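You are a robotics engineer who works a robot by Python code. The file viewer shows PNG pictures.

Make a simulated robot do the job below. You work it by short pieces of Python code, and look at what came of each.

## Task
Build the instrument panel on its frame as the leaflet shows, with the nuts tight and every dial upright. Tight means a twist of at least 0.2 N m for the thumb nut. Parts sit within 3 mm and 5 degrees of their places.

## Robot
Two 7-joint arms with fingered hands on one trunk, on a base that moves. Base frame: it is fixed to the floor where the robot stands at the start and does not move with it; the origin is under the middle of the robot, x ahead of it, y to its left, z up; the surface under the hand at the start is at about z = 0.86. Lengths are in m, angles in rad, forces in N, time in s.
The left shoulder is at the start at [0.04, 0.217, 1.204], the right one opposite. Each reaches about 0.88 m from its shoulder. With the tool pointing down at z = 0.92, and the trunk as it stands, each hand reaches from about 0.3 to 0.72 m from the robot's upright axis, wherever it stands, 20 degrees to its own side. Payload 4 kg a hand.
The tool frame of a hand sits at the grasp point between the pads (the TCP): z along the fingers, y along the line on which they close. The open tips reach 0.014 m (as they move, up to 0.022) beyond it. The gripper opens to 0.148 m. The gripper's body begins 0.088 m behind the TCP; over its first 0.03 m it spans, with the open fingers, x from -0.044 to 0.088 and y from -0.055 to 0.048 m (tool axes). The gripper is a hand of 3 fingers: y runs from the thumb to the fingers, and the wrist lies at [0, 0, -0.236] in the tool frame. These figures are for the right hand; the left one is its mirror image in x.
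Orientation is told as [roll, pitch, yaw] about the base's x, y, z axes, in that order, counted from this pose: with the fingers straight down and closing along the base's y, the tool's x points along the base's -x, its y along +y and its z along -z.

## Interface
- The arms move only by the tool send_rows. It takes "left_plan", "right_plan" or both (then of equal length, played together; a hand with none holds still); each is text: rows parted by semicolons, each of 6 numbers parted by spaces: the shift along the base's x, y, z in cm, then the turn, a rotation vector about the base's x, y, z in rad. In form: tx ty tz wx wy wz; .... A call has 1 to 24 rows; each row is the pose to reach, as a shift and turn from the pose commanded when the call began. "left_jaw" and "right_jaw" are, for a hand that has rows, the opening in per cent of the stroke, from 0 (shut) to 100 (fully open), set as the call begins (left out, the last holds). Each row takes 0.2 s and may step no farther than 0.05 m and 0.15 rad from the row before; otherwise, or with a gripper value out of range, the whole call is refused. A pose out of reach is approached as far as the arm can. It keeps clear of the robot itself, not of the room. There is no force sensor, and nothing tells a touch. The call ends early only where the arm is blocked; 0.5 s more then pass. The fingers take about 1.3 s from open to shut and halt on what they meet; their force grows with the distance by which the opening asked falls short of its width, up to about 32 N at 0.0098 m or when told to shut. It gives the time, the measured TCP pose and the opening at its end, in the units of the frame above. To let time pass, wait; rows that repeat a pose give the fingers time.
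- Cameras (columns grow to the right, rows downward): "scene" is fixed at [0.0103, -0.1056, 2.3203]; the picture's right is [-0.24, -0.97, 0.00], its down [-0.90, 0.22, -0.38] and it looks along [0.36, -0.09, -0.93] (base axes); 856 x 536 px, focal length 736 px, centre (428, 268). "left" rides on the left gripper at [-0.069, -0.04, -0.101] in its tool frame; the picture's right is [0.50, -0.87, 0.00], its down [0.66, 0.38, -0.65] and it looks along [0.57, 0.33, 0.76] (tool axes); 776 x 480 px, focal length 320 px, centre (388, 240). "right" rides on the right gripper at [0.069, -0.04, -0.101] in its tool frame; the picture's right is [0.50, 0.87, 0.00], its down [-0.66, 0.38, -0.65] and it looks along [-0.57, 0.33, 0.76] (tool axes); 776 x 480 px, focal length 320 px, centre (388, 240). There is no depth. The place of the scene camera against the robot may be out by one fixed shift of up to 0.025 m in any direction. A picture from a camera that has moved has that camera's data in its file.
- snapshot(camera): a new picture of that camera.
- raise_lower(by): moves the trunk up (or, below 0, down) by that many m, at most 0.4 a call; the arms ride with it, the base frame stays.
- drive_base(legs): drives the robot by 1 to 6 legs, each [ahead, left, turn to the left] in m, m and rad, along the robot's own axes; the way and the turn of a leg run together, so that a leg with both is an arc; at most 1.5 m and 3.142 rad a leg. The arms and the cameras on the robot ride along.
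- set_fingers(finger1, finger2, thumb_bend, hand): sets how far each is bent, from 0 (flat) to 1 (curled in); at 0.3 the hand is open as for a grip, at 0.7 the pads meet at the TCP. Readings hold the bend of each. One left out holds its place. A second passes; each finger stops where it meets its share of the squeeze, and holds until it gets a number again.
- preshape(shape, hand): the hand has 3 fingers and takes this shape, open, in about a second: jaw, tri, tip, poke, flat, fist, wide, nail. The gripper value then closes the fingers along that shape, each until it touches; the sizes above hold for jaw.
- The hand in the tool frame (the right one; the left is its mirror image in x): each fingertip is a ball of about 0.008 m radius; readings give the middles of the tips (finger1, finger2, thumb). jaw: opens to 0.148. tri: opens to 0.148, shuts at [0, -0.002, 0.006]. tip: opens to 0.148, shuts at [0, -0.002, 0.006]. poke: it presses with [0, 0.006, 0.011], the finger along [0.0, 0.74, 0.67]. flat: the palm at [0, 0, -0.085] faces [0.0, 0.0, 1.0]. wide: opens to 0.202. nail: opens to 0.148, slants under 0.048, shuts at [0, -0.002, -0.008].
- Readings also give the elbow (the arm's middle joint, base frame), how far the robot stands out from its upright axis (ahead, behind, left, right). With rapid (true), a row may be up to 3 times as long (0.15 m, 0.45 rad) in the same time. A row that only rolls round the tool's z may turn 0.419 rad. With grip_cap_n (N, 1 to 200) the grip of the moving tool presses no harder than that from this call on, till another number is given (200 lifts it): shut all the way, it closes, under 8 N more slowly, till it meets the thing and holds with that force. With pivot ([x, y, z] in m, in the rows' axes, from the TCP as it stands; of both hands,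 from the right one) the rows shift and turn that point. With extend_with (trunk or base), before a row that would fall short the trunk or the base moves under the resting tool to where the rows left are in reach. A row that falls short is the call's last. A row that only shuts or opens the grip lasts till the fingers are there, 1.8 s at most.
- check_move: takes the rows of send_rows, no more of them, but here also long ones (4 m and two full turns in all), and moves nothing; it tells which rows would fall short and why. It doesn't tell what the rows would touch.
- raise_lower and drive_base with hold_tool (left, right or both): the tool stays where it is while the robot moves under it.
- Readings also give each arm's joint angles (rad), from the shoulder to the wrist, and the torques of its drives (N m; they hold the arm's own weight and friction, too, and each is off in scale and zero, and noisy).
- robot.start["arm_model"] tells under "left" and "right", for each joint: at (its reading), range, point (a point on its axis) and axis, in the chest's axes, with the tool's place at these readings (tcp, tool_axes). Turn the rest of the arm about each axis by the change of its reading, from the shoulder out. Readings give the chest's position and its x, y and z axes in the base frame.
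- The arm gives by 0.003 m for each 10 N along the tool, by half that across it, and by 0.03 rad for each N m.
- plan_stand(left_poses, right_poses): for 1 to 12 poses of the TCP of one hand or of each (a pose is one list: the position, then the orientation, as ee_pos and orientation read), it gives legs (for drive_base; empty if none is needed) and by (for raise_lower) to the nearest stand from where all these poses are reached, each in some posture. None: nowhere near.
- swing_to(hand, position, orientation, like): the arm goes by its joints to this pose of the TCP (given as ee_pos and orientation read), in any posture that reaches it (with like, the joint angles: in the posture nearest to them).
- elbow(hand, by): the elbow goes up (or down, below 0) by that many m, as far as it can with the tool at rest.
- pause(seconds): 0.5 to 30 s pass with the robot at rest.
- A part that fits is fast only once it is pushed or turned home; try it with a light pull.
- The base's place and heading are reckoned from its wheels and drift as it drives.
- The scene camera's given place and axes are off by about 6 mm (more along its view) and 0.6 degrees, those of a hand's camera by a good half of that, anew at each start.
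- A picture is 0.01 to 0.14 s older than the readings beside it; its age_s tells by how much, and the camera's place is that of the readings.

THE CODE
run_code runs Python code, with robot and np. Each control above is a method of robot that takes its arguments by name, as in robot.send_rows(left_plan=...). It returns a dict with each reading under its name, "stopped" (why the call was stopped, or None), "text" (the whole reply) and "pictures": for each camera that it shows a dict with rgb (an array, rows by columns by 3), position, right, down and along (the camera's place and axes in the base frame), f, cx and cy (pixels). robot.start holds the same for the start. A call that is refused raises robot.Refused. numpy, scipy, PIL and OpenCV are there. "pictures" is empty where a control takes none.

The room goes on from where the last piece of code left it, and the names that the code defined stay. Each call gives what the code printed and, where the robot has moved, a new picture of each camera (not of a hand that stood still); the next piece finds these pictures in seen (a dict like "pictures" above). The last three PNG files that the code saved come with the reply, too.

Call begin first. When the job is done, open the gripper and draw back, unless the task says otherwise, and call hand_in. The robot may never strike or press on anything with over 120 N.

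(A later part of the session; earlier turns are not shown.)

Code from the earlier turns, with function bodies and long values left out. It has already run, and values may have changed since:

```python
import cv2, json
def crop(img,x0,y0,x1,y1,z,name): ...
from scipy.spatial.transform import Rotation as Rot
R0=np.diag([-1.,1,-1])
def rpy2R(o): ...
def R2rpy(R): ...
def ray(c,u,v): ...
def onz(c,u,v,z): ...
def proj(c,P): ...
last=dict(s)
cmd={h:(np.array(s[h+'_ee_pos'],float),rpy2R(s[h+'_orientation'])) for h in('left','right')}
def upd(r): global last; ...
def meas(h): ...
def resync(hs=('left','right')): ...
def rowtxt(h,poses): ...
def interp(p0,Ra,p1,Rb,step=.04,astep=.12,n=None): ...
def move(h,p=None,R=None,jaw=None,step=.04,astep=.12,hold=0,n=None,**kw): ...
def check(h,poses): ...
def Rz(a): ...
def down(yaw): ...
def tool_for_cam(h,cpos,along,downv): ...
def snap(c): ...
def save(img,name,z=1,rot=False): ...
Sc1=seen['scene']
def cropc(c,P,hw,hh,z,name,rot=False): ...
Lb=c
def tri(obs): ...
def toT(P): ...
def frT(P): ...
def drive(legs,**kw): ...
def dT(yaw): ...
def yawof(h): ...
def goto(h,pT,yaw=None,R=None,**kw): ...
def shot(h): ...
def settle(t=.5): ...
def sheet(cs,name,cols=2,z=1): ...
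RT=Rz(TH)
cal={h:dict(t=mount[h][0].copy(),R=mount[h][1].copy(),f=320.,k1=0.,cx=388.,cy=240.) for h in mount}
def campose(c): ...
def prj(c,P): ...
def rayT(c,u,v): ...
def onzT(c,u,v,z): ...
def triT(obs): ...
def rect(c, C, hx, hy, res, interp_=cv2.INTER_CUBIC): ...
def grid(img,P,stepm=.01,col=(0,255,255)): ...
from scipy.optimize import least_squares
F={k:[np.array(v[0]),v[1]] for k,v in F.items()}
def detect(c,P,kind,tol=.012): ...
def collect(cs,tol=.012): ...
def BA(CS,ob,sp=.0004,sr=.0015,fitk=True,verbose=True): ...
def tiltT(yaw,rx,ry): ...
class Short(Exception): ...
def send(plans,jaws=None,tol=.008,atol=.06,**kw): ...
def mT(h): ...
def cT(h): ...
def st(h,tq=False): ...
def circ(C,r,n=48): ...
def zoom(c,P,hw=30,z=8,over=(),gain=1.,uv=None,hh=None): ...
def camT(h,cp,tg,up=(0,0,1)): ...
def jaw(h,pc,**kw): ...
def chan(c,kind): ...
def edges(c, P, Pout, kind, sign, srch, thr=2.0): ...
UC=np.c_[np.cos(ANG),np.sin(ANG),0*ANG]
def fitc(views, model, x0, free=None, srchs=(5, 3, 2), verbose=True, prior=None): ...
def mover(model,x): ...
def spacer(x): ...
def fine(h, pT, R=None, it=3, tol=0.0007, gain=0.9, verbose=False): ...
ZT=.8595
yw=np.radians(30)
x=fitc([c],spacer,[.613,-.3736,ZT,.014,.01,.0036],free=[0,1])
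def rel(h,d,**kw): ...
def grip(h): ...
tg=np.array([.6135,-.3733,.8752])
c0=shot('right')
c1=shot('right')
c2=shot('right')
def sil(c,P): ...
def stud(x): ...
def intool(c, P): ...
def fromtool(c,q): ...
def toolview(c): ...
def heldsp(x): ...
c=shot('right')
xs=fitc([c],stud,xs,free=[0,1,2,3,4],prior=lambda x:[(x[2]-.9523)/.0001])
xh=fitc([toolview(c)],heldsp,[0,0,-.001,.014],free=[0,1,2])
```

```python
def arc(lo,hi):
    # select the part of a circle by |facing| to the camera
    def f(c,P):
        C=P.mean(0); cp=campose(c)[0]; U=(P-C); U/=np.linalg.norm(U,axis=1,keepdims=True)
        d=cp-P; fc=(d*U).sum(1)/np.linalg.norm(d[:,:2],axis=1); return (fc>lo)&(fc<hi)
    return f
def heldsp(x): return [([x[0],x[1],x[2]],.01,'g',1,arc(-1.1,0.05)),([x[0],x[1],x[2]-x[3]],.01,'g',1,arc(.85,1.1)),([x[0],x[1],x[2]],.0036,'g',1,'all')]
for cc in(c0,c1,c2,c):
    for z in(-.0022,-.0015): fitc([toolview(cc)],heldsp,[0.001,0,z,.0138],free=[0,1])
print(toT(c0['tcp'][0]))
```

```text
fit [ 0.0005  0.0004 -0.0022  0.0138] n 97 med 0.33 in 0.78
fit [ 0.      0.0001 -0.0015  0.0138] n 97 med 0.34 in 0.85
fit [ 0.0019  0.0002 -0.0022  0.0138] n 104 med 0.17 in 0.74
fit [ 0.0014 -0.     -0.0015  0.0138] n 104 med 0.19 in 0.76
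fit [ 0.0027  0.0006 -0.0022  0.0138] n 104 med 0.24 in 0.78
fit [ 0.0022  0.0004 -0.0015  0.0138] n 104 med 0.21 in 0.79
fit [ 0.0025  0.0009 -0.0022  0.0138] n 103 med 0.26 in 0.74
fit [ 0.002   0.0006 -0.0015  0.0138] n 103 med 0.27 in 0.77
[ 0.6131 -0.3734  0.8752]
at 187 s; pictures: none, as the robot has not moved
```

```python
yw=np.radians(-30)
goto('right',[.436,-.364,.99],yw,hold=1)
cp=np.array([.50,-.14,1.06]); p,R=camT('left',cp,[.436,-.364,.99]); print(toT(p),R2rpy(R),[toT(p+R@np.array(t)) for t in last['left_fingertips']])
print(check('left',[(p,R)]))
goto('left',[.47,0.0,1.10],1.9)
move('left',p,R,jaw=45,hold=1); st('left'); st('right')
cl=shot('left'); c=shot('right')
save(zoom(cl,[.436,-.364,.97],60,7,gain=1.4),'a.png')
```

```text
[ 0.4672 -0.256   1.0177] [0.3088 0.4844 1.6665] [array([ 0.4078, -0.2069,  0.9902]), array([ 0.4475, -0.3253,  1.0566]), array([ 0.5442, -0.2447,  0.9906])]
every row is in reach
left fingertips at the last pose, as now bent (base frame): [[0.35, -0.295, 0.992], [0.362, -0.42, 1.058], [0.474, -0.364, 0.992]]
left T [ 0.4663 -0.2591  1.0203] yaw 1.887 err mm [-0.9 -3.1  2.6] mrad [ 6.  7. -9.] w 0.0664 q [1.529, 0.278, -1.452, 1.58, -1.709, 1.424, 1.089]
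right T [ 0.4374 -0.3646  0.9884] yaw -0.516 err mm [ 1.4 -0.6 -1.6] mrad [0. 4. 7.] w 0.015 q [1.496, 0.768, -1.398, 2.025, -2.288, 2.107, 2.618]
at 194 s; pictures: scene, right, left, a.png
```

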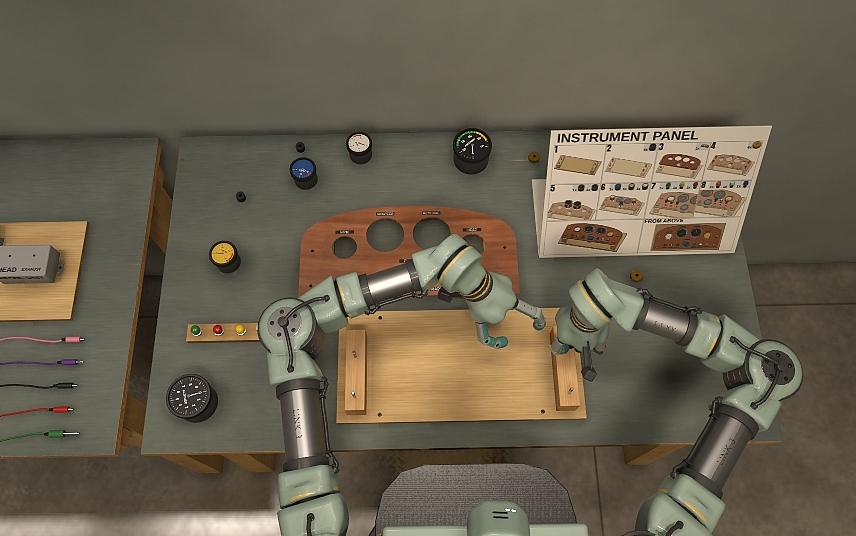

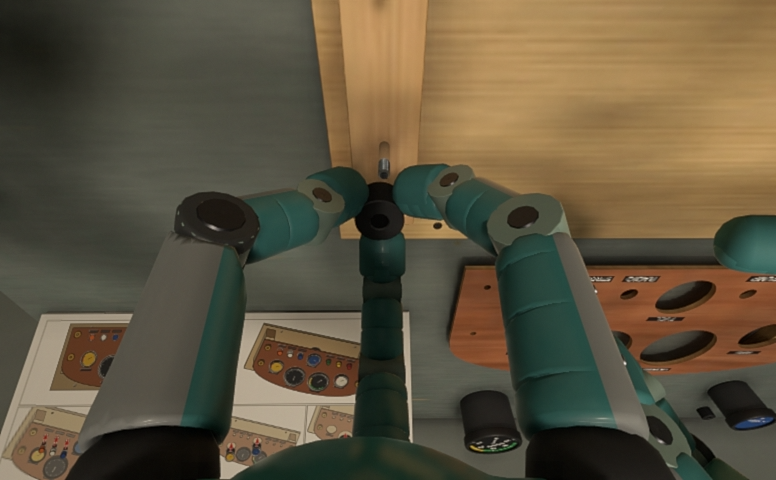

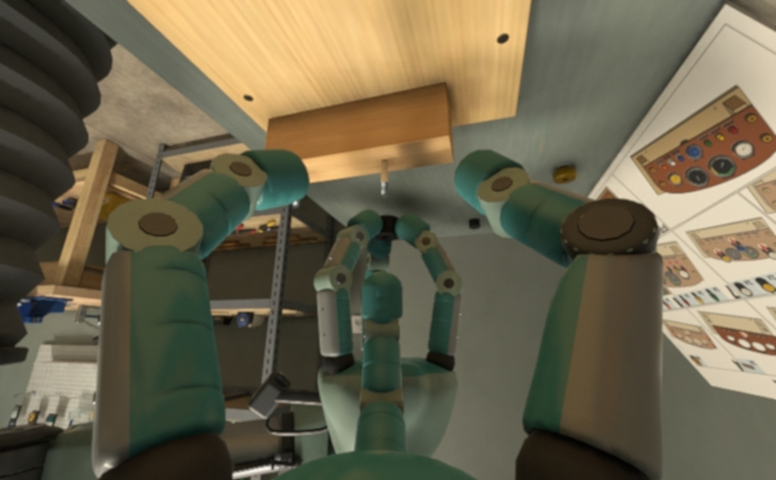

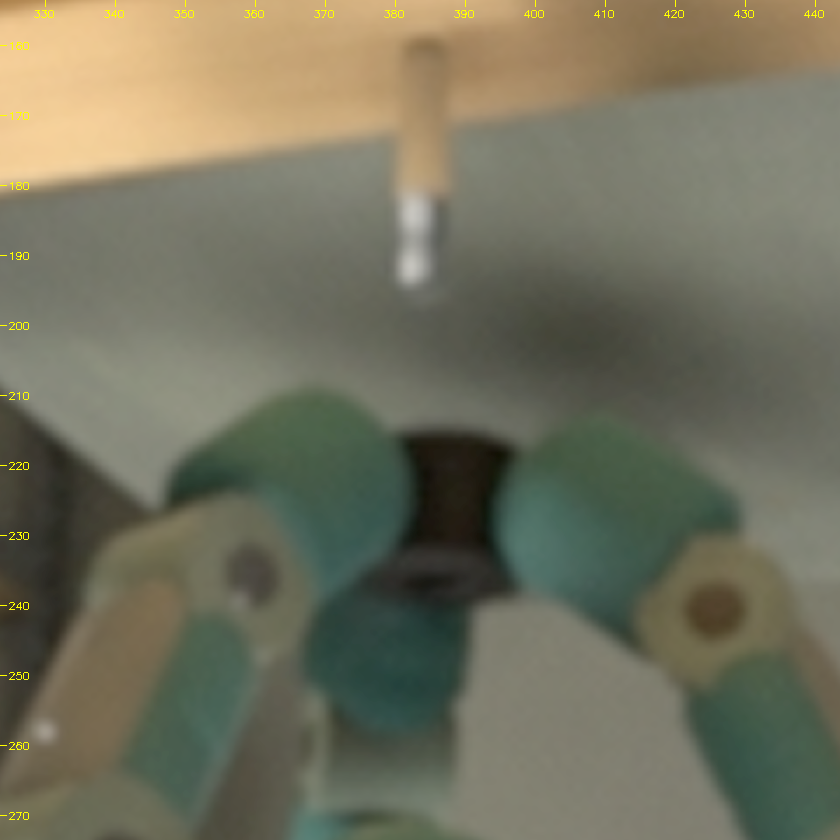

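```python
P,e=triT([(cl,385.3,236.3),(c,380,220.3)]); print(P,e,'tool',intool(c,P))
print(prj(cl,[.4363,-.3642,.9523]),prj(cl,[.4363,-.3642,.922]))
xs=fitc([c],stud,[.4363,-.3642,.9523,.9215,.0029],free=[0,1])
print(prj(cl,xs[:3]))
save(zoom(cl,[.436,-.364,.97],50,8,mover(stud,xs)[:2]+[circ(P,.01),circ(P-[0,0,.0138],.01)],gain=1.4),'a.png')
```

```text
[ 0.4373 -0.3648  0.9884] [[ 0.8214  0.6034]
 [ 0.7625 -1.798 ]] tool [ 0.     -0.0002  0.    ]
[385.0185 193.6519] [385.3459 160.0906]
fit [ 0.4375 -0.3638  0.9523  0.9215  0.0029] n 96 med 0.17 in 0.89
[386.3295 193.2928]
at 194 s; pictures: a.png
```

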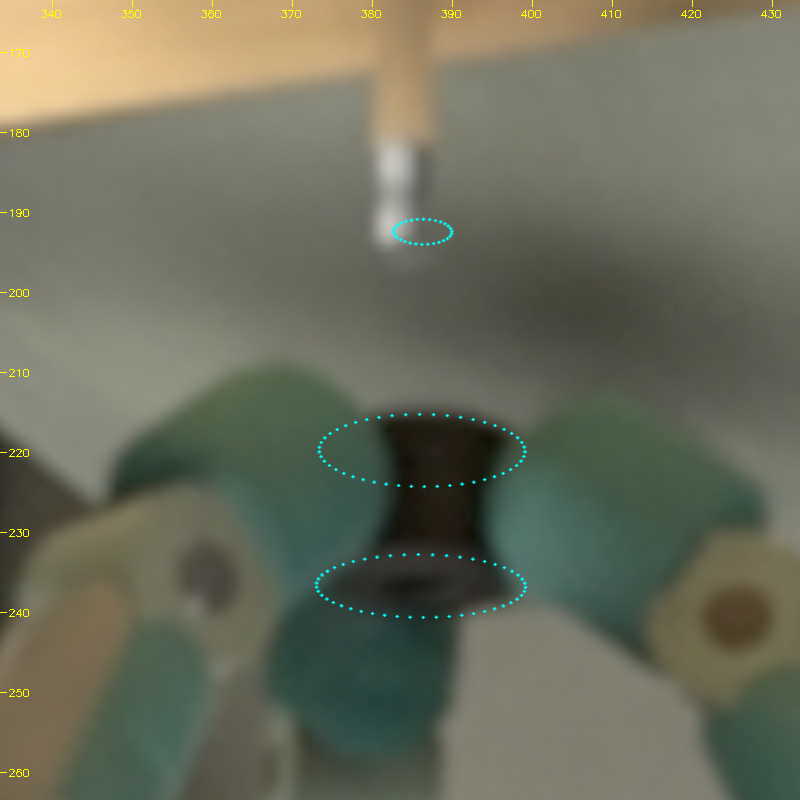

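```python
goto('left',[.47,-.10,1.08],R=cmd['left'][1]); goto('left',[.42,.2,1.12],1.6)
ZB=.9217; ZS=.9523
def studlow(x,ztop=.94):
    m=[([x[0],x[1],x[2]],.00285,'lin',1,arc(.2,1.1))]
    for z in np.linspace(x[2]+.002,ztop,10): m.append(([x[0],x[1],z],.00285,'rgb',0,sil))
    return m
def tv2T(c,q): return fromtool(c,R0@np.asarray(q,float))
def servo(h,meas_err,tol=.0003,it=6,gain=.85):
    for k in range(it):
        c=shot(h); e=meas_err(c); print('  err mm',np.round(e*1e3,2),'z %.4f'%mT(h)[0][2])
        if np.linalg.norm(e[:2])<tol and abs(e[2])<.001: return c,e
        rel(h,gain*e,hold=1)
    c=shot(h); e=meas_err(c); print('  end err mm',np.round(e*1e3,2)); return c,e
off=np.array([.0016,.0004,-.001]); S=np.array([.4368,-.364])
def err_sp(zbot):
    def f(c):
        x=fitc([c],studlow,[S[0],S[1],ZB],free=[0,1],verbose=False); f.x=x
        B=tv2T(c,off-[0,0,.0138]); return np.r_[x[:2]-B[:2],zbot-B[2]]
    return f
rel('right',[-.001,0,-.017],step=.008,hold=1)
f=err_sp(ZS+.003); c,e=servo('right',f); print(f.x,fitc.info); st('right',1)
save(zoom(c,None,60,7,mover(studlow,f.x)[:1],uv=(382,190),gain=1.4),'a.png')
```

```text
err mm [ 0.93 -0.61 -2.09] z 0.9722
  err mm [-0.6  -0.25  0.71] z 0.9694
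  err mm [-0.72  0.11  0.21] z 0.9699
  err mm [-0.41  0.61  0.71] z 0.9694
  err mm [ 0.05  0.15 -0.69] z 0.9708
[ 0.4365 -0.3646  0.9217] (75, 0.2282319837312777, 0.7466666666666667)
right T [ 0.4349 -0.3643  0.9708] yaw -0.516 err mm [ 0.6 -0.2 -1.8] mrad [-1.  4.  7.] w 0.015 q [1.463, 0.771, -1.403, 2.032, -2.309, 2.082, 2.63] tq [12.92, -0.12, 7.05, 0.61, 0.16, -0.1, 0.02]
at 202 s; pictures: scene, right, left, a.png
```

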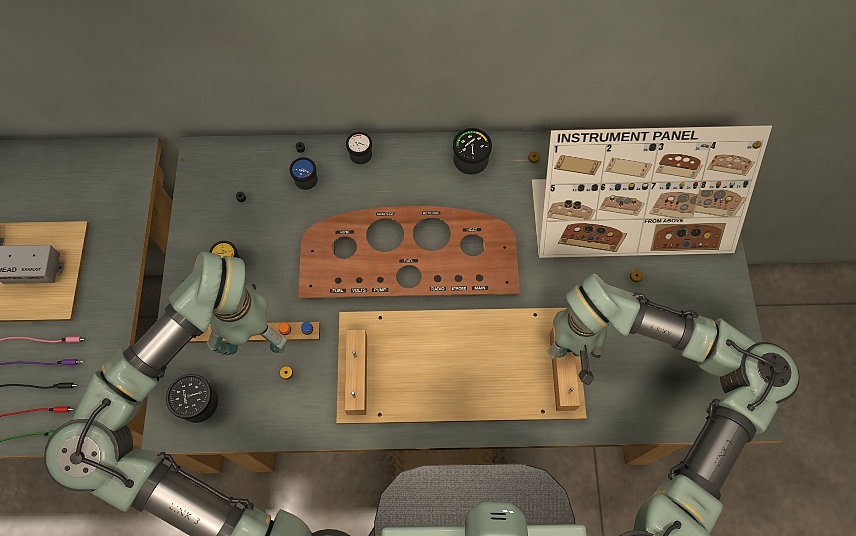

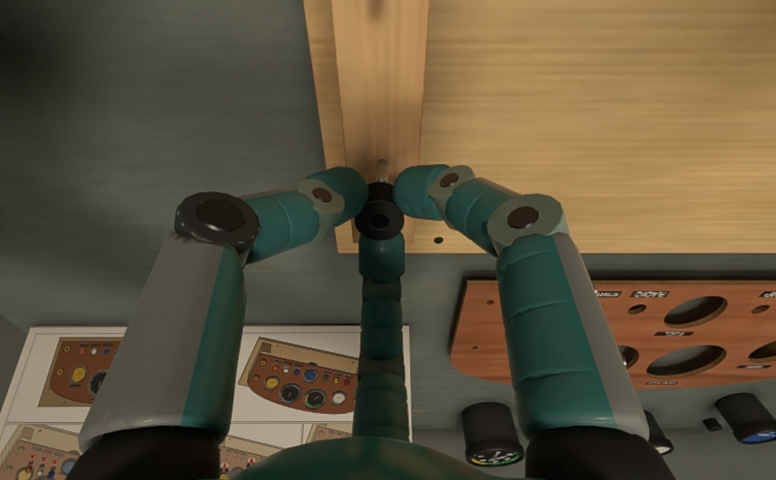

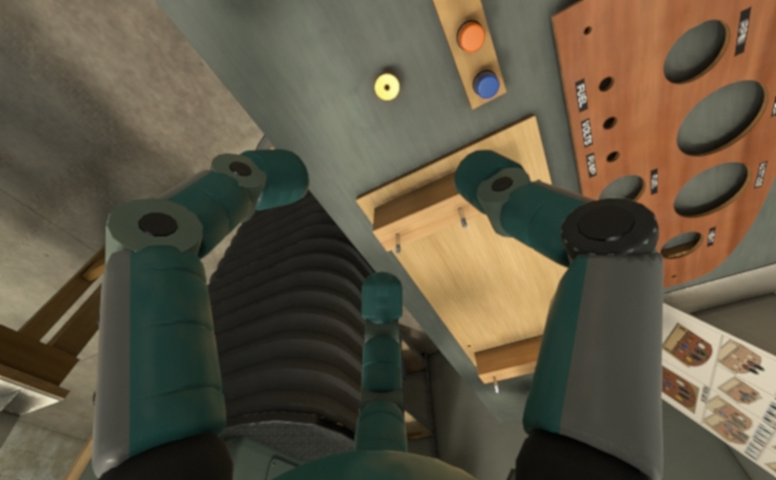

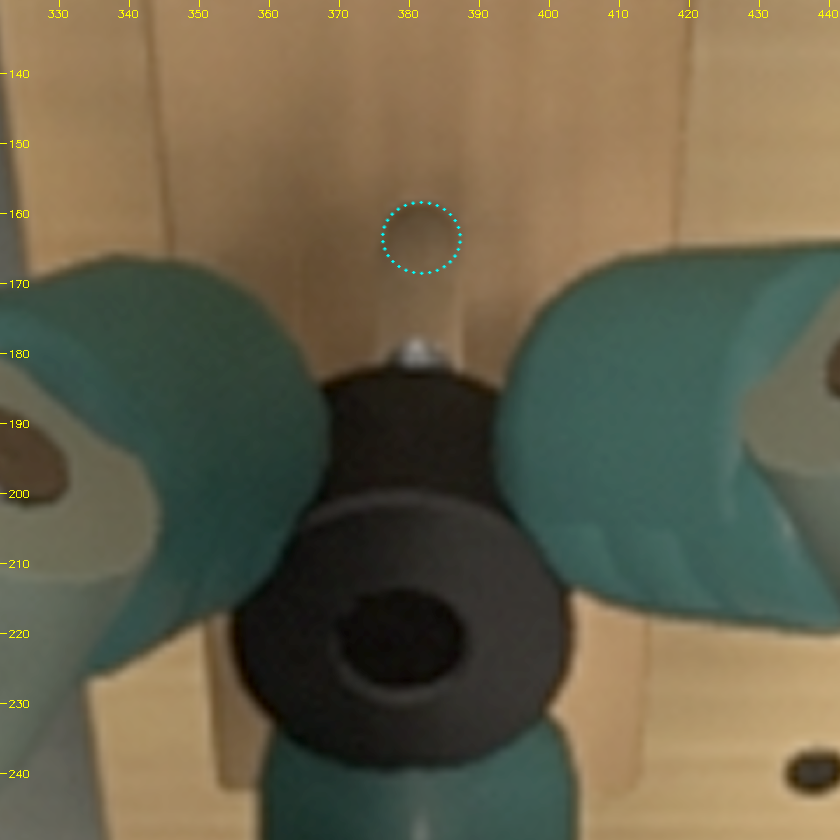

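```python
def heldpos(c,model=None,x0=None):
    return fitc([toolview(c)],heldsp,[off[0],off[1],off[2],.0138],free=[0,1],verbose=False)[:2]
h0=heldpos(c); W=[]
for k in range(5):
    rel('right',[0,0,-.0025],hold=1); c=shot('right'); W.append(c); dh=heldpos(c)-h0
    print(k,'shift',np.round(dh*1e3,2),end=' '); st('right',1)
    if np.linalg.norm(dh)>.0013: break
sheet([zoom(c,None,45,4,uv=(382,200),gain=1.5) for c in W],'a.png',5)
```

```text
0 shift [0.   0.01] right T [ 0.4352 -0.3633  0.9704] yaw -0.516 err mm [0.9 0.8 0.3] mrad [-1.  4.  7.] w 0.015 q [1.457, 0.77, -1.405, 2.032, -2.311, 2.079, 2.634] tq [12.18, 0.03, 6.78, 0.71, 0.04, -0.21, 0.1]
1 shift [-0.02  0.05] right T [ 0.4334 -0.363   0.9668] yaw -0.516 err mm [-1.   1.1 -0.8] mrad [-1.  4.  7.] w 0.015 q [1.45, 0.771, -1.407, 2.033, -2.316, 2.073, 2.635] tq [12.27, 0.79, 7.03, 1.06, 0.05, -0.21, 0.12]
2 shift [-0.03  0.05] right T [ 0.4354 -0.363   0.9643] yaw -0.516 err mm [ 1.1  1.2 -0.8] mrad [-1.  4.  7.] w 0.015 q [1.445, 0.77, -1.407, 2.032, -2.32, 2.07, 2.637] tq [12.22, 0.11, 6.75, 0.83, 0.04, -0.21, 0.1]
3 shift [-0.03  0.06] right T [ 0.4354 -0.3637  0.9618] yaw -0.516 err mm [ 1.   0.4 -0.8] mrad [-1.  4.  7.] w 0.015 q [1.442, 0.771, -1.408, 2.032, -2.321, 2.066, 2.637] tq [12.12, 0.83, 6.79, 0.82, 0.06, -0.21, 0.09]
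4 shift [-0.22  0.14] right T [ 0.4345 -0.3648  0.9594] yaw -0.516 err mm [ 0.2 -0.7 -0.7] mrad [-1.  4.  7.] w 0.0152 q [1.436, 0.771, -1.408, 2.03, -2.325, 2.063, 2.639] tq [12.22, 0.98, 6.76, 0.76, 0.04, -0.22, 0.1]
at 205 s; pictures: scene, right, a.png
```

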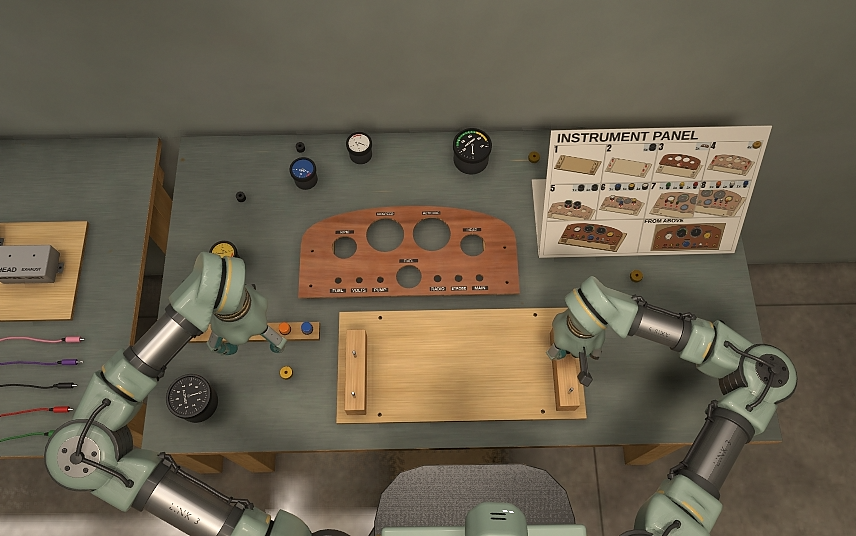

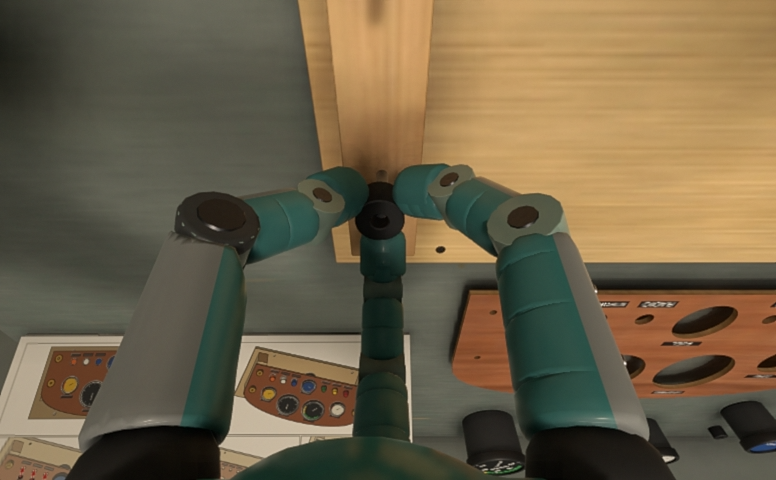

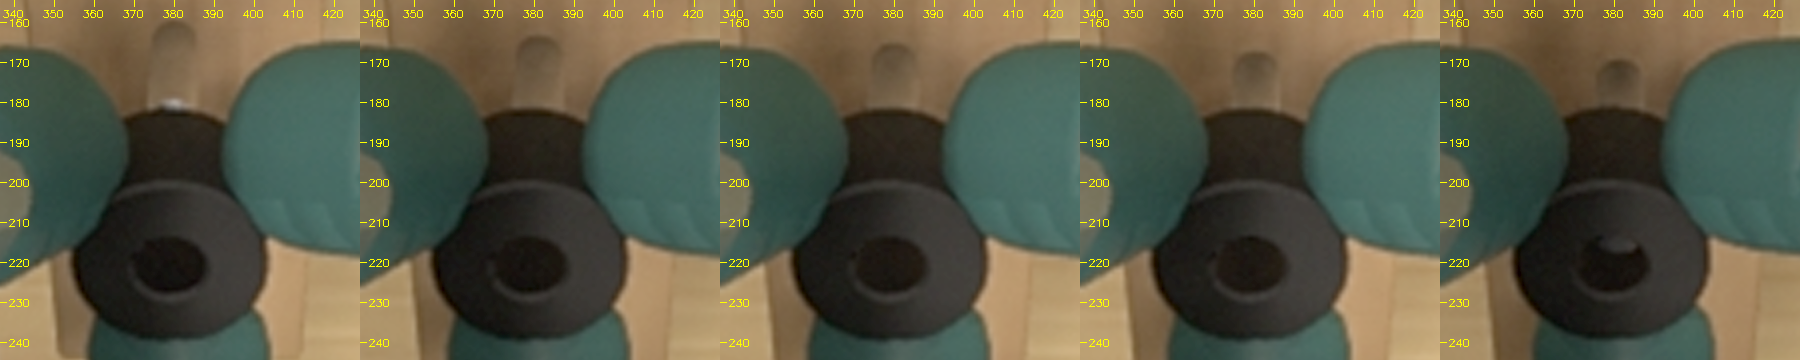

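```python
dz=.9372-mT('right')[0][2]
rel('right',[0,0,dz],step=.004,hold=1); st('right',1); c1=shot('right')
jaw('right',25); c2=shot('right')
rel('right',[0,0,.06],step=.015); c3=shot('right')
x=fitc([c3],lambda x:spacer(x)[:2],[.4365,-.3643,ZB,.0138,.01,.0036],free=[0,1,2])
sheet([zoom(c,None,60,4,uv=(382,190),gain=1.5) for c in(c1,c2,c3)],'a.png',3)
```

```text
right T [ 0.4341 -0.3642  0.9365] yaw -0.516 err mm [-0.3 -0.1 -1.4] mrad [-1.  4.  7.] w 0.0159 q [1.388, 0.771, -1.419, 2.028, -2.356, 2.025, 2.653] tq [11.93, 0.45, 6.7, 0.95, 0.12, -0.19, 0.05]
fit [ 0.4383 -0.3657  0.919   0.0138  0.01    0.0036] n 53 med 0.05 in 0.94
at 210 s; pictures: scene, right, a.png
```

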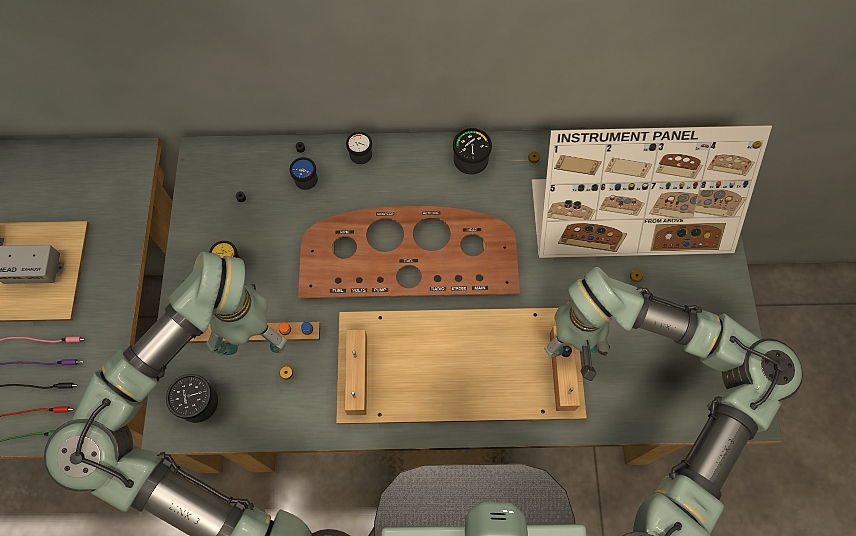

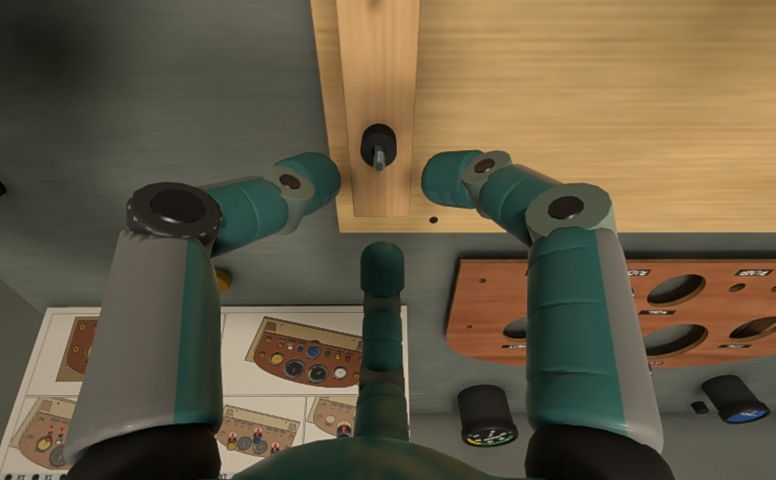

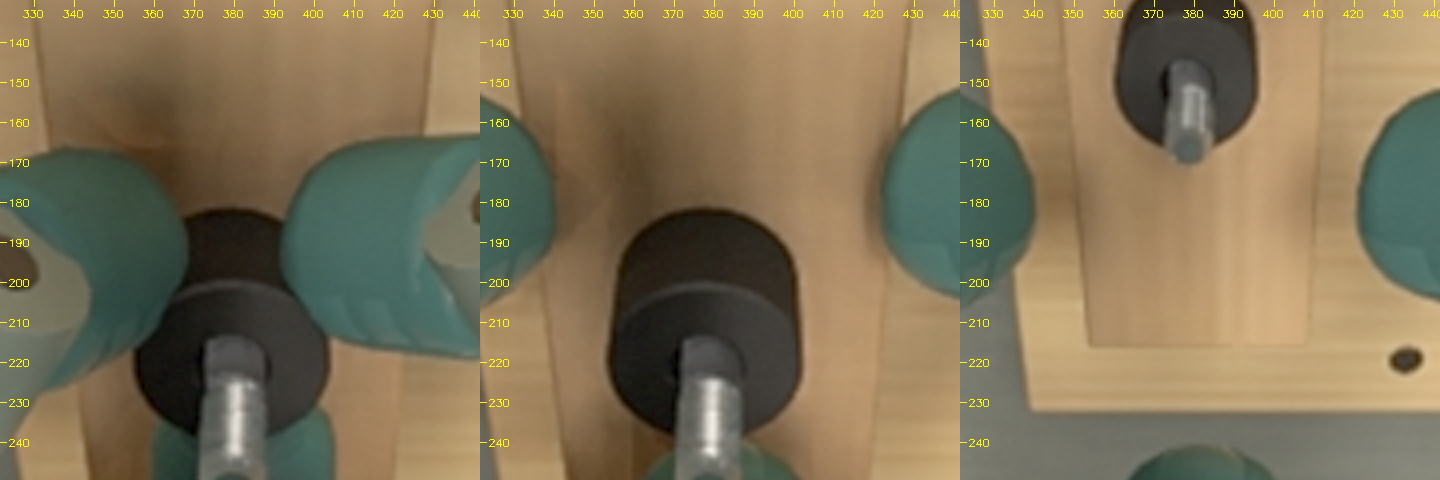

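```python
Sc=dict(Sc1)  # early picture with a clear table
obs=[]
crop(Sc['rgb'],290,195,600,430,5,'a.png')
for k,uv in {'sBL':(380.3,317.5),'sBR':(535,314.5),'sFL':(379.6,414.3),'sFR':(542.5,411.3),'MAIN':(480,287.7),'PUMP':(380.5,290),'FU':(337.7,290.7),'FUEL':(408.3,260.5),'HEAT':(471.8,229.3),'RPM':(344.5,232),'ALT':(431,212.8),'AIR':(385.3,213.7)}.items():
    obs.append((F[k][0],np.array(uv))); print(k,np.round(prj(Sc,F[k][0])-uv,1),end='; ')
p0,Rs0,k0=campose(Sc)
def setsc(x): cal['scene']=dict(k0,t=p0+x[:3],R=Rot.from_rotvec(x[3:]).as_matrix()@Rs0)
def fun(x):
    setsc(x); return np.r_[np.concatenate([prj(Sc,P)-uv for P,uv in obs])/.3,x[:3]/.015,x[3:]/.01]
sol=least_squares(fun,np.zeros(6),x_scale=.001); setsc(sol.x); print('\n',sol.x,np.round(sol.fun*.3,1))
parts={}
for k,(u,v,z) in {'sp1':(300.3,146.3,.87),'sp2':(240.5,196.3,.87),'sp3':(718.5,325,.87),'sp4':(558,277.5,.87),'nut1':(286,372,.87),'nut2':(533.7,156.7,.87),'nut3':(636,275.7,.87),'gAlt':(188,397.3,.925),'gSpd':(472.3,147,.925),'gW':(359,144,.92),'gB':(303,169,.92),'gY':(223,252.5,.92),'lampG':(195,330,.89),'knobB':(307,327.5,.89),'tblFL':(142,453,.86),'tblFR':(781,441,.86),'tblBL':(181,137,.86),'tblB':(500,130,.86)}.items():
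    parts[k]=onzT(Sc,u,v,z); print(k,parts[k])
```

```text
sBL [-6.  -8.8]; sBR [-6.8 -9.1]; sFL [-6.2 -9.1]; sFR [ -6.9 -10.1]; MAIN [-6.8 -8.7]; PUMP [-6.5 -8.9]; FU [-5.9 -8.7]; FUEL [-6.  -8.3]; HEAT [-6.5 -8.2]; RPM [-6.  -8.3]; ALT [-6.3 -8.3]; AIR [-6.2 -8.2]; 
 [ 0.0127  0.0048 -0.0009  0.0044 -0.0044  0.0032] [ 0.1 -0.   0.  -0.  -0.1  0.5  0.  -0.3 -0.2  0.  -0.3 -0.3  0.1 -0.1  0.3  0.1 -0.   0.2  0.1 -0.1  0.  -0.  -0.   0.   0.3  0.1 -0.   0.1 -0.1
  0.1]
sp1 [0.9446 0.1878 0.87  ]
sp2 [0.8183 0.3141 0.87  ]
sp3 [ 0.5027 -0.6949  0.87  ]
sp4 [ 0.6132 -0.3736  0.87  ]
nut1 [0.4182 0.19   0.87  ]
nut2 [ 0.9079 -0.3428  0.87  ]
nut3 [ 0.6145 -0.5388  0.87  ]
gAlt [0.3576 0.3638 0.925 ]
gSpd [ 0.902  -0.2006  0.925 ]
gW [0.9172 0.0487 0.92  ]
gB [0.8562 0.1693 0.92  ]
gY [0.6609 0.3256 0.92  ]
lampG [0.5032 0.376  0.89  ]
knobB [0.5048 0.1487 0.89  ]
tblFL [0.2642 0.4629 0.86  ]
tblFR [ 0.2677 -0.7817  0.86  ]
tblBL [0.9806 0.4673 0.86  ]
tblB [ 0.9864 -0.2714  0.86  ]
at 210 s; pictures: a.png
```

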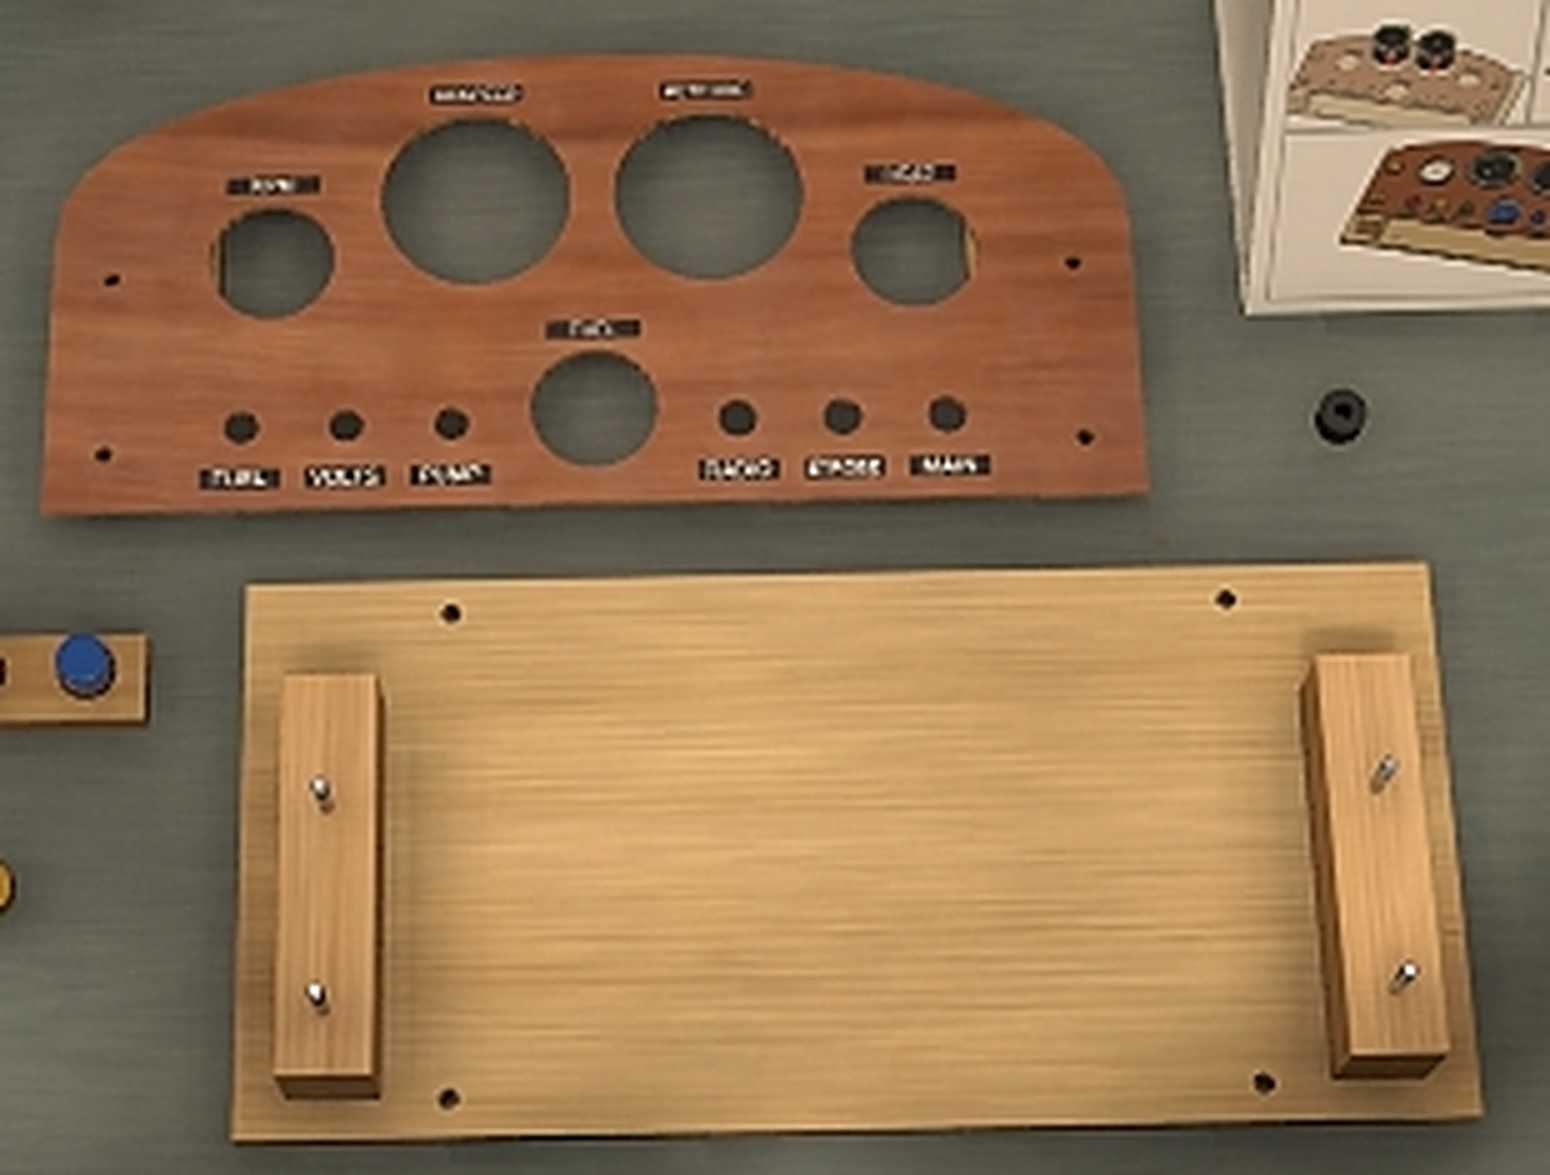

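```python
def coarse(c,model,x0,rng=.012,stp=.001):
    x0=np.array(x0,float); ms=model(x0); best=[]; cp=campose(c)[0]
    g=np.arange(-rng,rng+1e-9,stp); D=np.stack(np.meshgrid(g,g,[0.],indexing='ij'),-1).reshape(-1,1,3); sc=0; nn=0
    for m in ms:
        P=np.asarray(m[0],float)+UC*m[1]; fc=((cp-P)*UC).sum(1)/np.linalg.norm((cp-P)[:,:2],axis=1)
        ok=np.ones(len(P),bool) if m[4]=='all' else fc>.15 if m[4]=='near' else fc<-.05 if m[4]=='far' else m[4](c,P)
        if not ok.any(): continue
        I=chan(c,m[2]); w=max(stp,np.linalg.norm(cp-m[0])/320*1.5)
        a=prj(c,(P+UC*w)[ok]+D).astype(np.float32); b=prj(c,(P-UC*w)[ok]+D).astype(np.float32)
        d=cv2.remap(I,a[...,0],a[...,1],cv2.INTER_LINEAR)-cv2.remap(I,b[...,0],b[...,1],cv2.INTER_LINEAR)
        d=np.linalg.norm(d,axis=2) if d.ndim==3 else (d*m[3] if m[3] else np.abs(d))
        sc=sc+np.clip(d,-25,25).sum(1); nn+=ok.sum()
    j=sc.argmax(); x0[:2]+=D[j,0,:2]; coarse.score=sc[j]/nn; return x0
def locate(c,model,x0,rng=.012,**kw):
    return fitc([c],model,coarse(c,model,x0,rng),free=[0,1],srchs=(3,2),**kw)
SPD=[.0138,.01,.0036]
def pick(h,model,x0,R,zg,pc,cap,zh=.025,rng=.012,lift=.03):
    # hover, look, descend, close, lift
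    c=shot(h); x=locate(c,model,x0,rng)
    tg=np.array([x[0],x[1],zg+zh]); move(h,frT(tg),R,jaw=pc,step=.02,hold=1); fine(h,tg,R,it=2)
    c=shot(h); x=locate(c,model,x,.004); ch=c
    assert fitc.info[2]>.5
    tg=np.array([x[0],x[1],zg]); rel(h,tg-mT(h)[0],step=.008,hold=1); print('fine',fine(h,tg,it=3,tol=.0008)*1e3)
    c0=shot(h); jaw(h,0,grip_cap_n=cap); settle(); c1=shot(h); grip(h)
    rel(h,[0,0,lift],step=.008); c2=shot(h); grip(h)
    sheet([zoom(ch,x[:3],70,3,mover(model,x),gain=1.5)]+[zoom(c,None,70,3,uv=(382,215),gain=1.5) for c in(c0,c1,c2)],'pick.png',4)
    return x,c0,c1,c2
goto('right',[.44,-.45,1.02],-.3); goto('right',[.50,-.695,.96],0.,hold=1); st('right')
x,c0,c1,c2=pick('right',spacer,[.5027,-.6949,ZT]+SPD,dT(0.),.8752,25,10)
for cc in(c0,c1,c2): fitc([toolview(cc)],heldsp,[0.001,0,-.002,.0138],free=[0,1])
```

```text
right T [ 0.5004 -0.6947  0.9576] yaw -0.000 err mm [ 0.4  0.3 -2.4] mrad [ 1.  2. -0.] w 0.0382 q [1.566, 1.129, -1.585, 1.257, -2.168, 1.881, 1.096]
fit [ 0.5037 -0.6955  0.8595  0.0138  0.01    0.0036] n 116 med 0.24 in 0.98
fit [ 0.5032 -0.6953  0.8595  0.0138  0.01    0.0036] n 113 med 0.19 in 0.96
fine [0.5652 1.154  0.6   ]
right w 0.0179 bend [0.66, 0.67, 0.65] tips [[0.013, 0.0081, 0.005], [-0.0131, 0.0067, 0.0047], [-0.0003, -0.0154, 0.0045]]
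right w 0.0176 bend [0.66, 0.67, 0.65] tips [[0.013, 0.0081, 0.005], [-0.0117, 0.0064, 0.0051], [-0.0003, -0.0154, 0.0045]]
fit [ 0.0006 -0.0009 -0.002   0.0138] n 96 med 0.26 in 0.82
fit [ 0.0008  0.0005 -0.002   0.0138] n 93 med 0.21 in 0.87
fit [ 0.0009  0.0004 -0.002   0.0138] n 101 med 0.15 in 0.76
at 222 s; pictures: scene, right, pick.png
```

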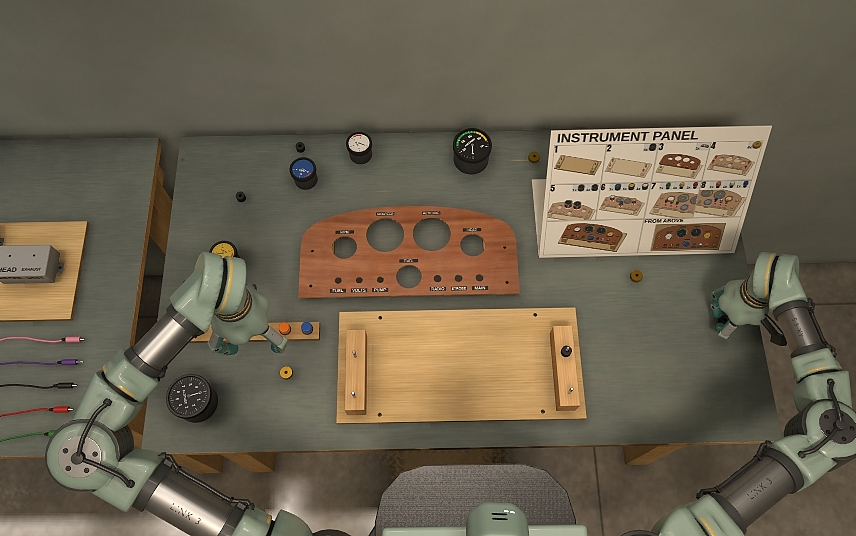

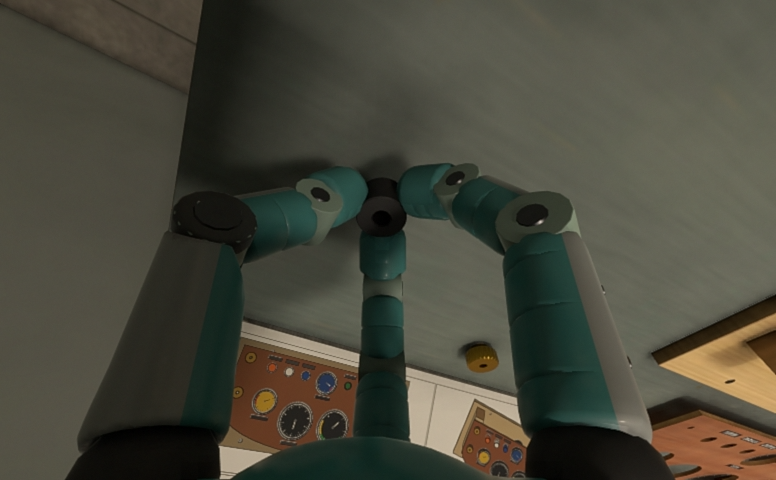

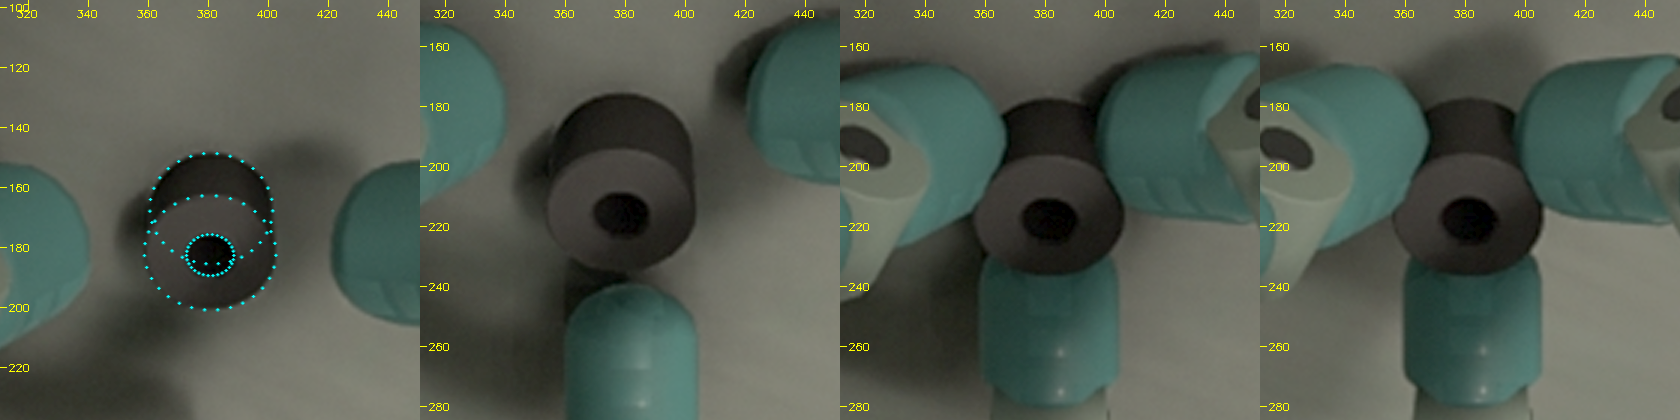

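```python
def put_spacer(h,Sxy,yw,offz):
    global off,S
    R=dT(yw); S=np.array(Sxy,float)
    goto(h,[S[0],S[1],.992],yw,hold=1); fine(h,[S[0],S[1],.99],R,it=2)
    c=shot(h); xs=locate(c,stud,[S[0],S[1],ZS,ZB,.0029],.005); S=xs[:2]; ca=c
    off=fitc([toolview(c)],heldsp,[0.001,0,offz,.0138],free=[0,1])[:3]
    B=tv2T(c,off-[0,0,.0138]); rel(h,np.r_[S,ZS+.004]-B,step=.008,hold=1)
    f=err_sp(ZS+.003); c,e=servo(h,f,tol=.00035); S=f.x[:2]; print('stud',S,fitc.info)
    assert np.linalg.norm(e[:2])<.0007
    h0=heldpos(c); W=[c]
    for k in range(4):
        rel(h,[0,0,-.003],hold=1); c=shot(h); W.append(c); dh=heldpos(c)-h0
        print(k,'shift',np.round(dh*1e3,2),'z err %.1f'%((meas(h)[0]-cmd[h][0])[2]*1e3))
        if np.linalg.norm(dh)>.0013: break
    else:
        dz=ZB+.0005+.0138-off[2]-mT(h)[0][2]
        rel(h,[0,0,dz],step=.004,hold=1); W.append(shot(h)); st(h)
        jaw(h,25); rel(h,[0,0,.06],step=.015); W.append(shot(h))
    sheet([zoom(ca,None,50,4,mover(stud,xs)[:2],uv=(382,190),gain=1.5)]+[zoom(c,None,50,4,uv=(382,190),gain=1.5) for c in W],'put.png',4)
goto('right',[.48,-.66,1.0],0.)
put_spacer('right',[.356,-.3646],0.,-.0018)
```

```text
fit [ 0.3561 -0.3645  0.9523  0.9217  0.0029] n 104 med 0.16 in 0.78
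fit [ 0.001  -0.0003 -0.0018  0.0138] n 102 med 0.24 in 0.92
  err mm [-1.04  0.58 -0.5 ] z 0.9714
  err mm [-0.    0.42 -0.9 ] z 0.9718
  err mm [ 0.57 -0.38  1.1 ] z 0.9698
  err mm [-0.66  0.17  0.2 ] z 0.9707
  err mm [ 0.57  0.03 -1.  ] z 0.9719
  err mm [0.34 0.07 0.6 ] z 0.9703
stud [ 0.3574 -0.3645] (70, 0.15659296381963592, 0.9285714285714286)
0 shift [0.05 0.03] z err -0.7
1 shift [0.04 0.06] z err -2.4
2 shift [0.04 0.09] z err -1.9
3 shift [ 0.05 -0.04] z err -1.3
right T [ 0.3558 -0.3633  0.9396] yaw -0.000 err mm [0.9 0.8 0.5] mrad [ 1. -4. -0.] w 0.018 q [1.395, 0.852, -1.466, 2.337, -2.342, 1.993, 2.389]
at 239 s; pictures: scene, right, put.png
```

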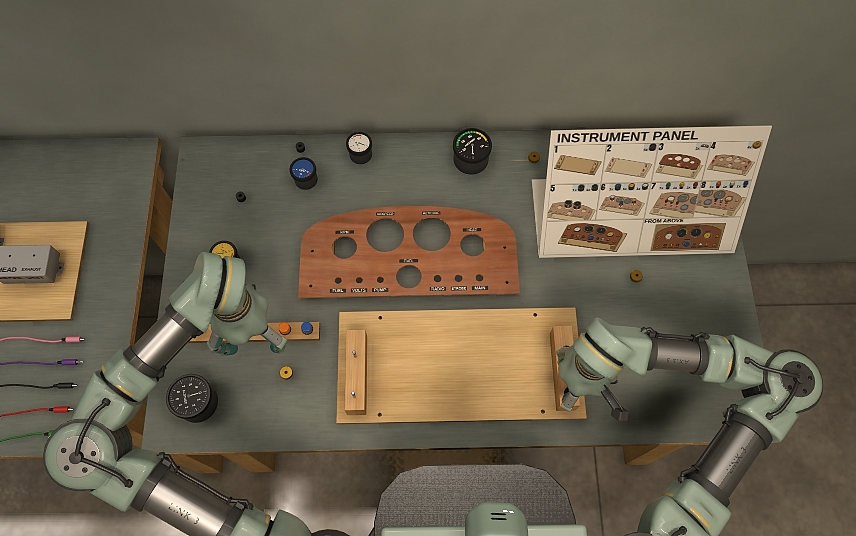

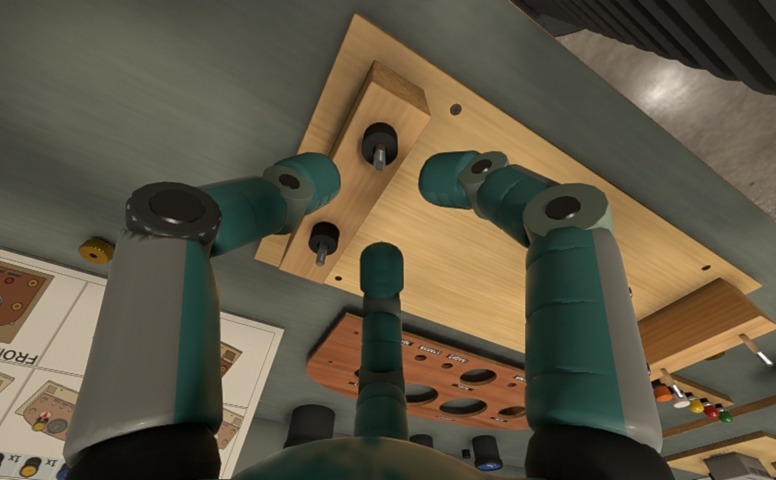

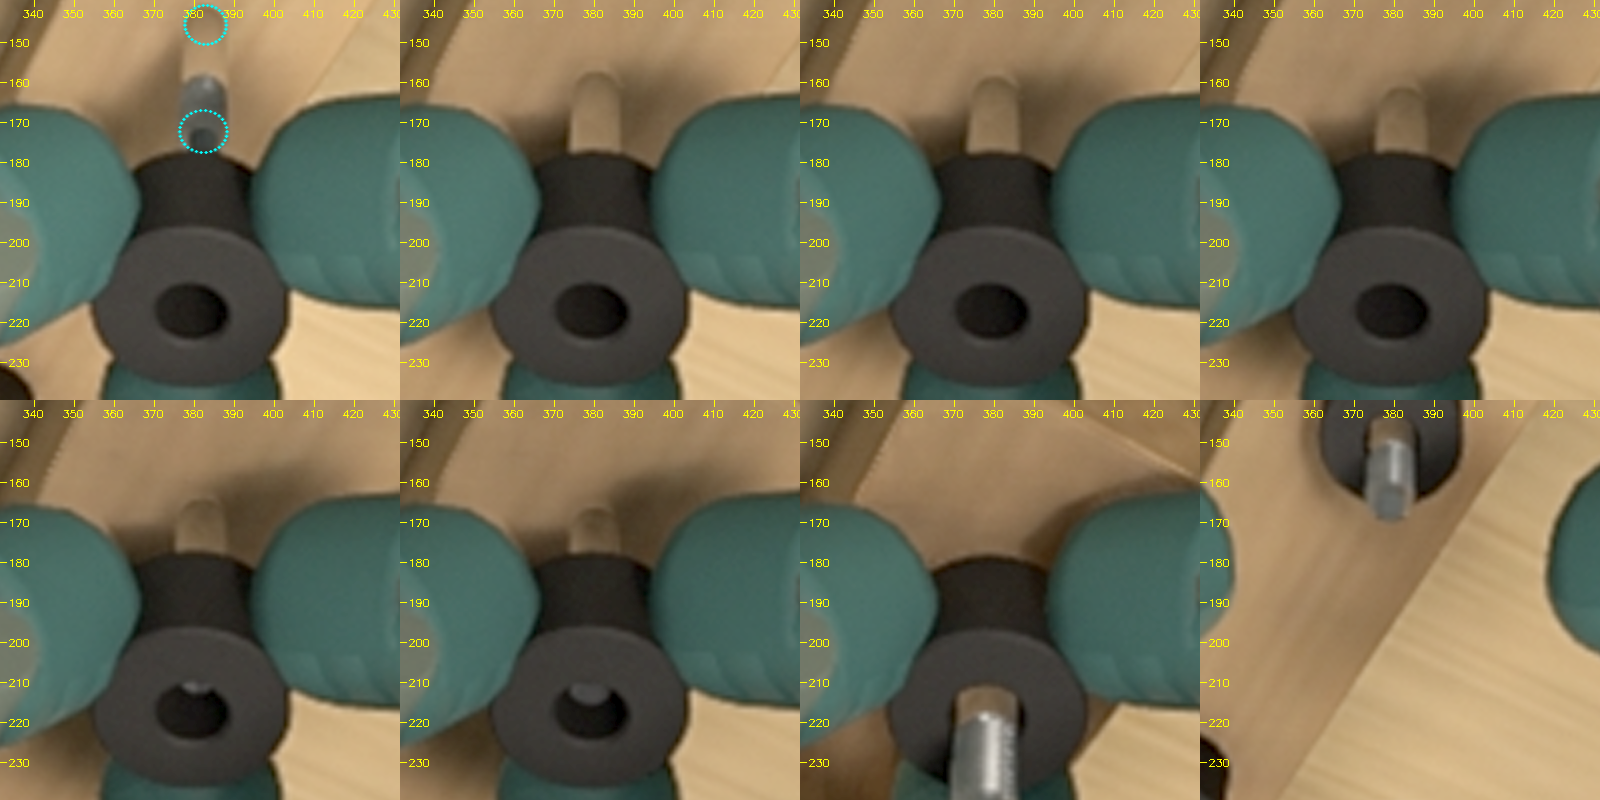

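```python
print('wall',onzT(Sc,800,262,0),onzT(Sc,850,261,0))
print('legs',onzT(Sc,215,472,0),onzT(Sc,275,470,0),onzT(Sc,630,464,0))
Lb2=dict(Lb)
cs=cal.pop('scene')
print('bench leg',onzT(Lb,197,155,0))
cal['scene']=cs
Sn=seen['scene']
for uv in [(376,530),(378,505),(393,478),(420,465),(520,464),(548,474),(568,496),(576,525)]: print(uv,onzT(Sn,*uv,1.075)-toT([*last['robot x, y, heading'][:2],0]))
goto('right',[.40,-.45,1.10],0.)
p,R=camT('left',[.33,.33,1.25],[-.4,.3,.6]); print(toT(p),R2rpy(R)); print(check('left',[(p,R)]))
```

```text
wall [ 0.9962 -1.3687  0.    ] [ 0.997  -1.5394  0.    ]
legs [0.3319 0.5608 0.    ] [0.335  0.3774 0.    ] [ 0.336  -0.7104  0.    ]
bench leg [-0.7913 -0.0346  0.    ]
(376, 530) [0.1123 0.1595 1.075 ]
(378, 505) [0.1503 0.1567 1.075 ]
(393, 478) [0.192  0.1326 1.075 ]
(420, 465) [0.2121 0.0882 1.075 ]
(520, 464) [ 0.2111 -0.0764  1.075 ]
(548, 474) [ 0.1945 -0.1212  1.075 ]
(568, 496) [ 0.1595 -0.1509  1.075 ]
(576, 525) [ 0.1149 -0.1598  1.075 ]
[0.2386 0.3259 1.1608] [0.0665 0.1148 0.342 ]
left hand would fall short: row 1 (row 1: joint 1, 6 at its end (1 is at the shoulder); short by 0.046 m and 0.227 rad; another posture of the arm reaches the last pose; with extend_with the robot looks for a place from which the rows are in reach)
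left fingertips at the last pose, as now bent (base frame): [[0.331, 0.292, 1.154], [0.265, 0.269, 1.162], [0.318, 0.222, 1.154]]
at 240 s; pictures: scene, right
```

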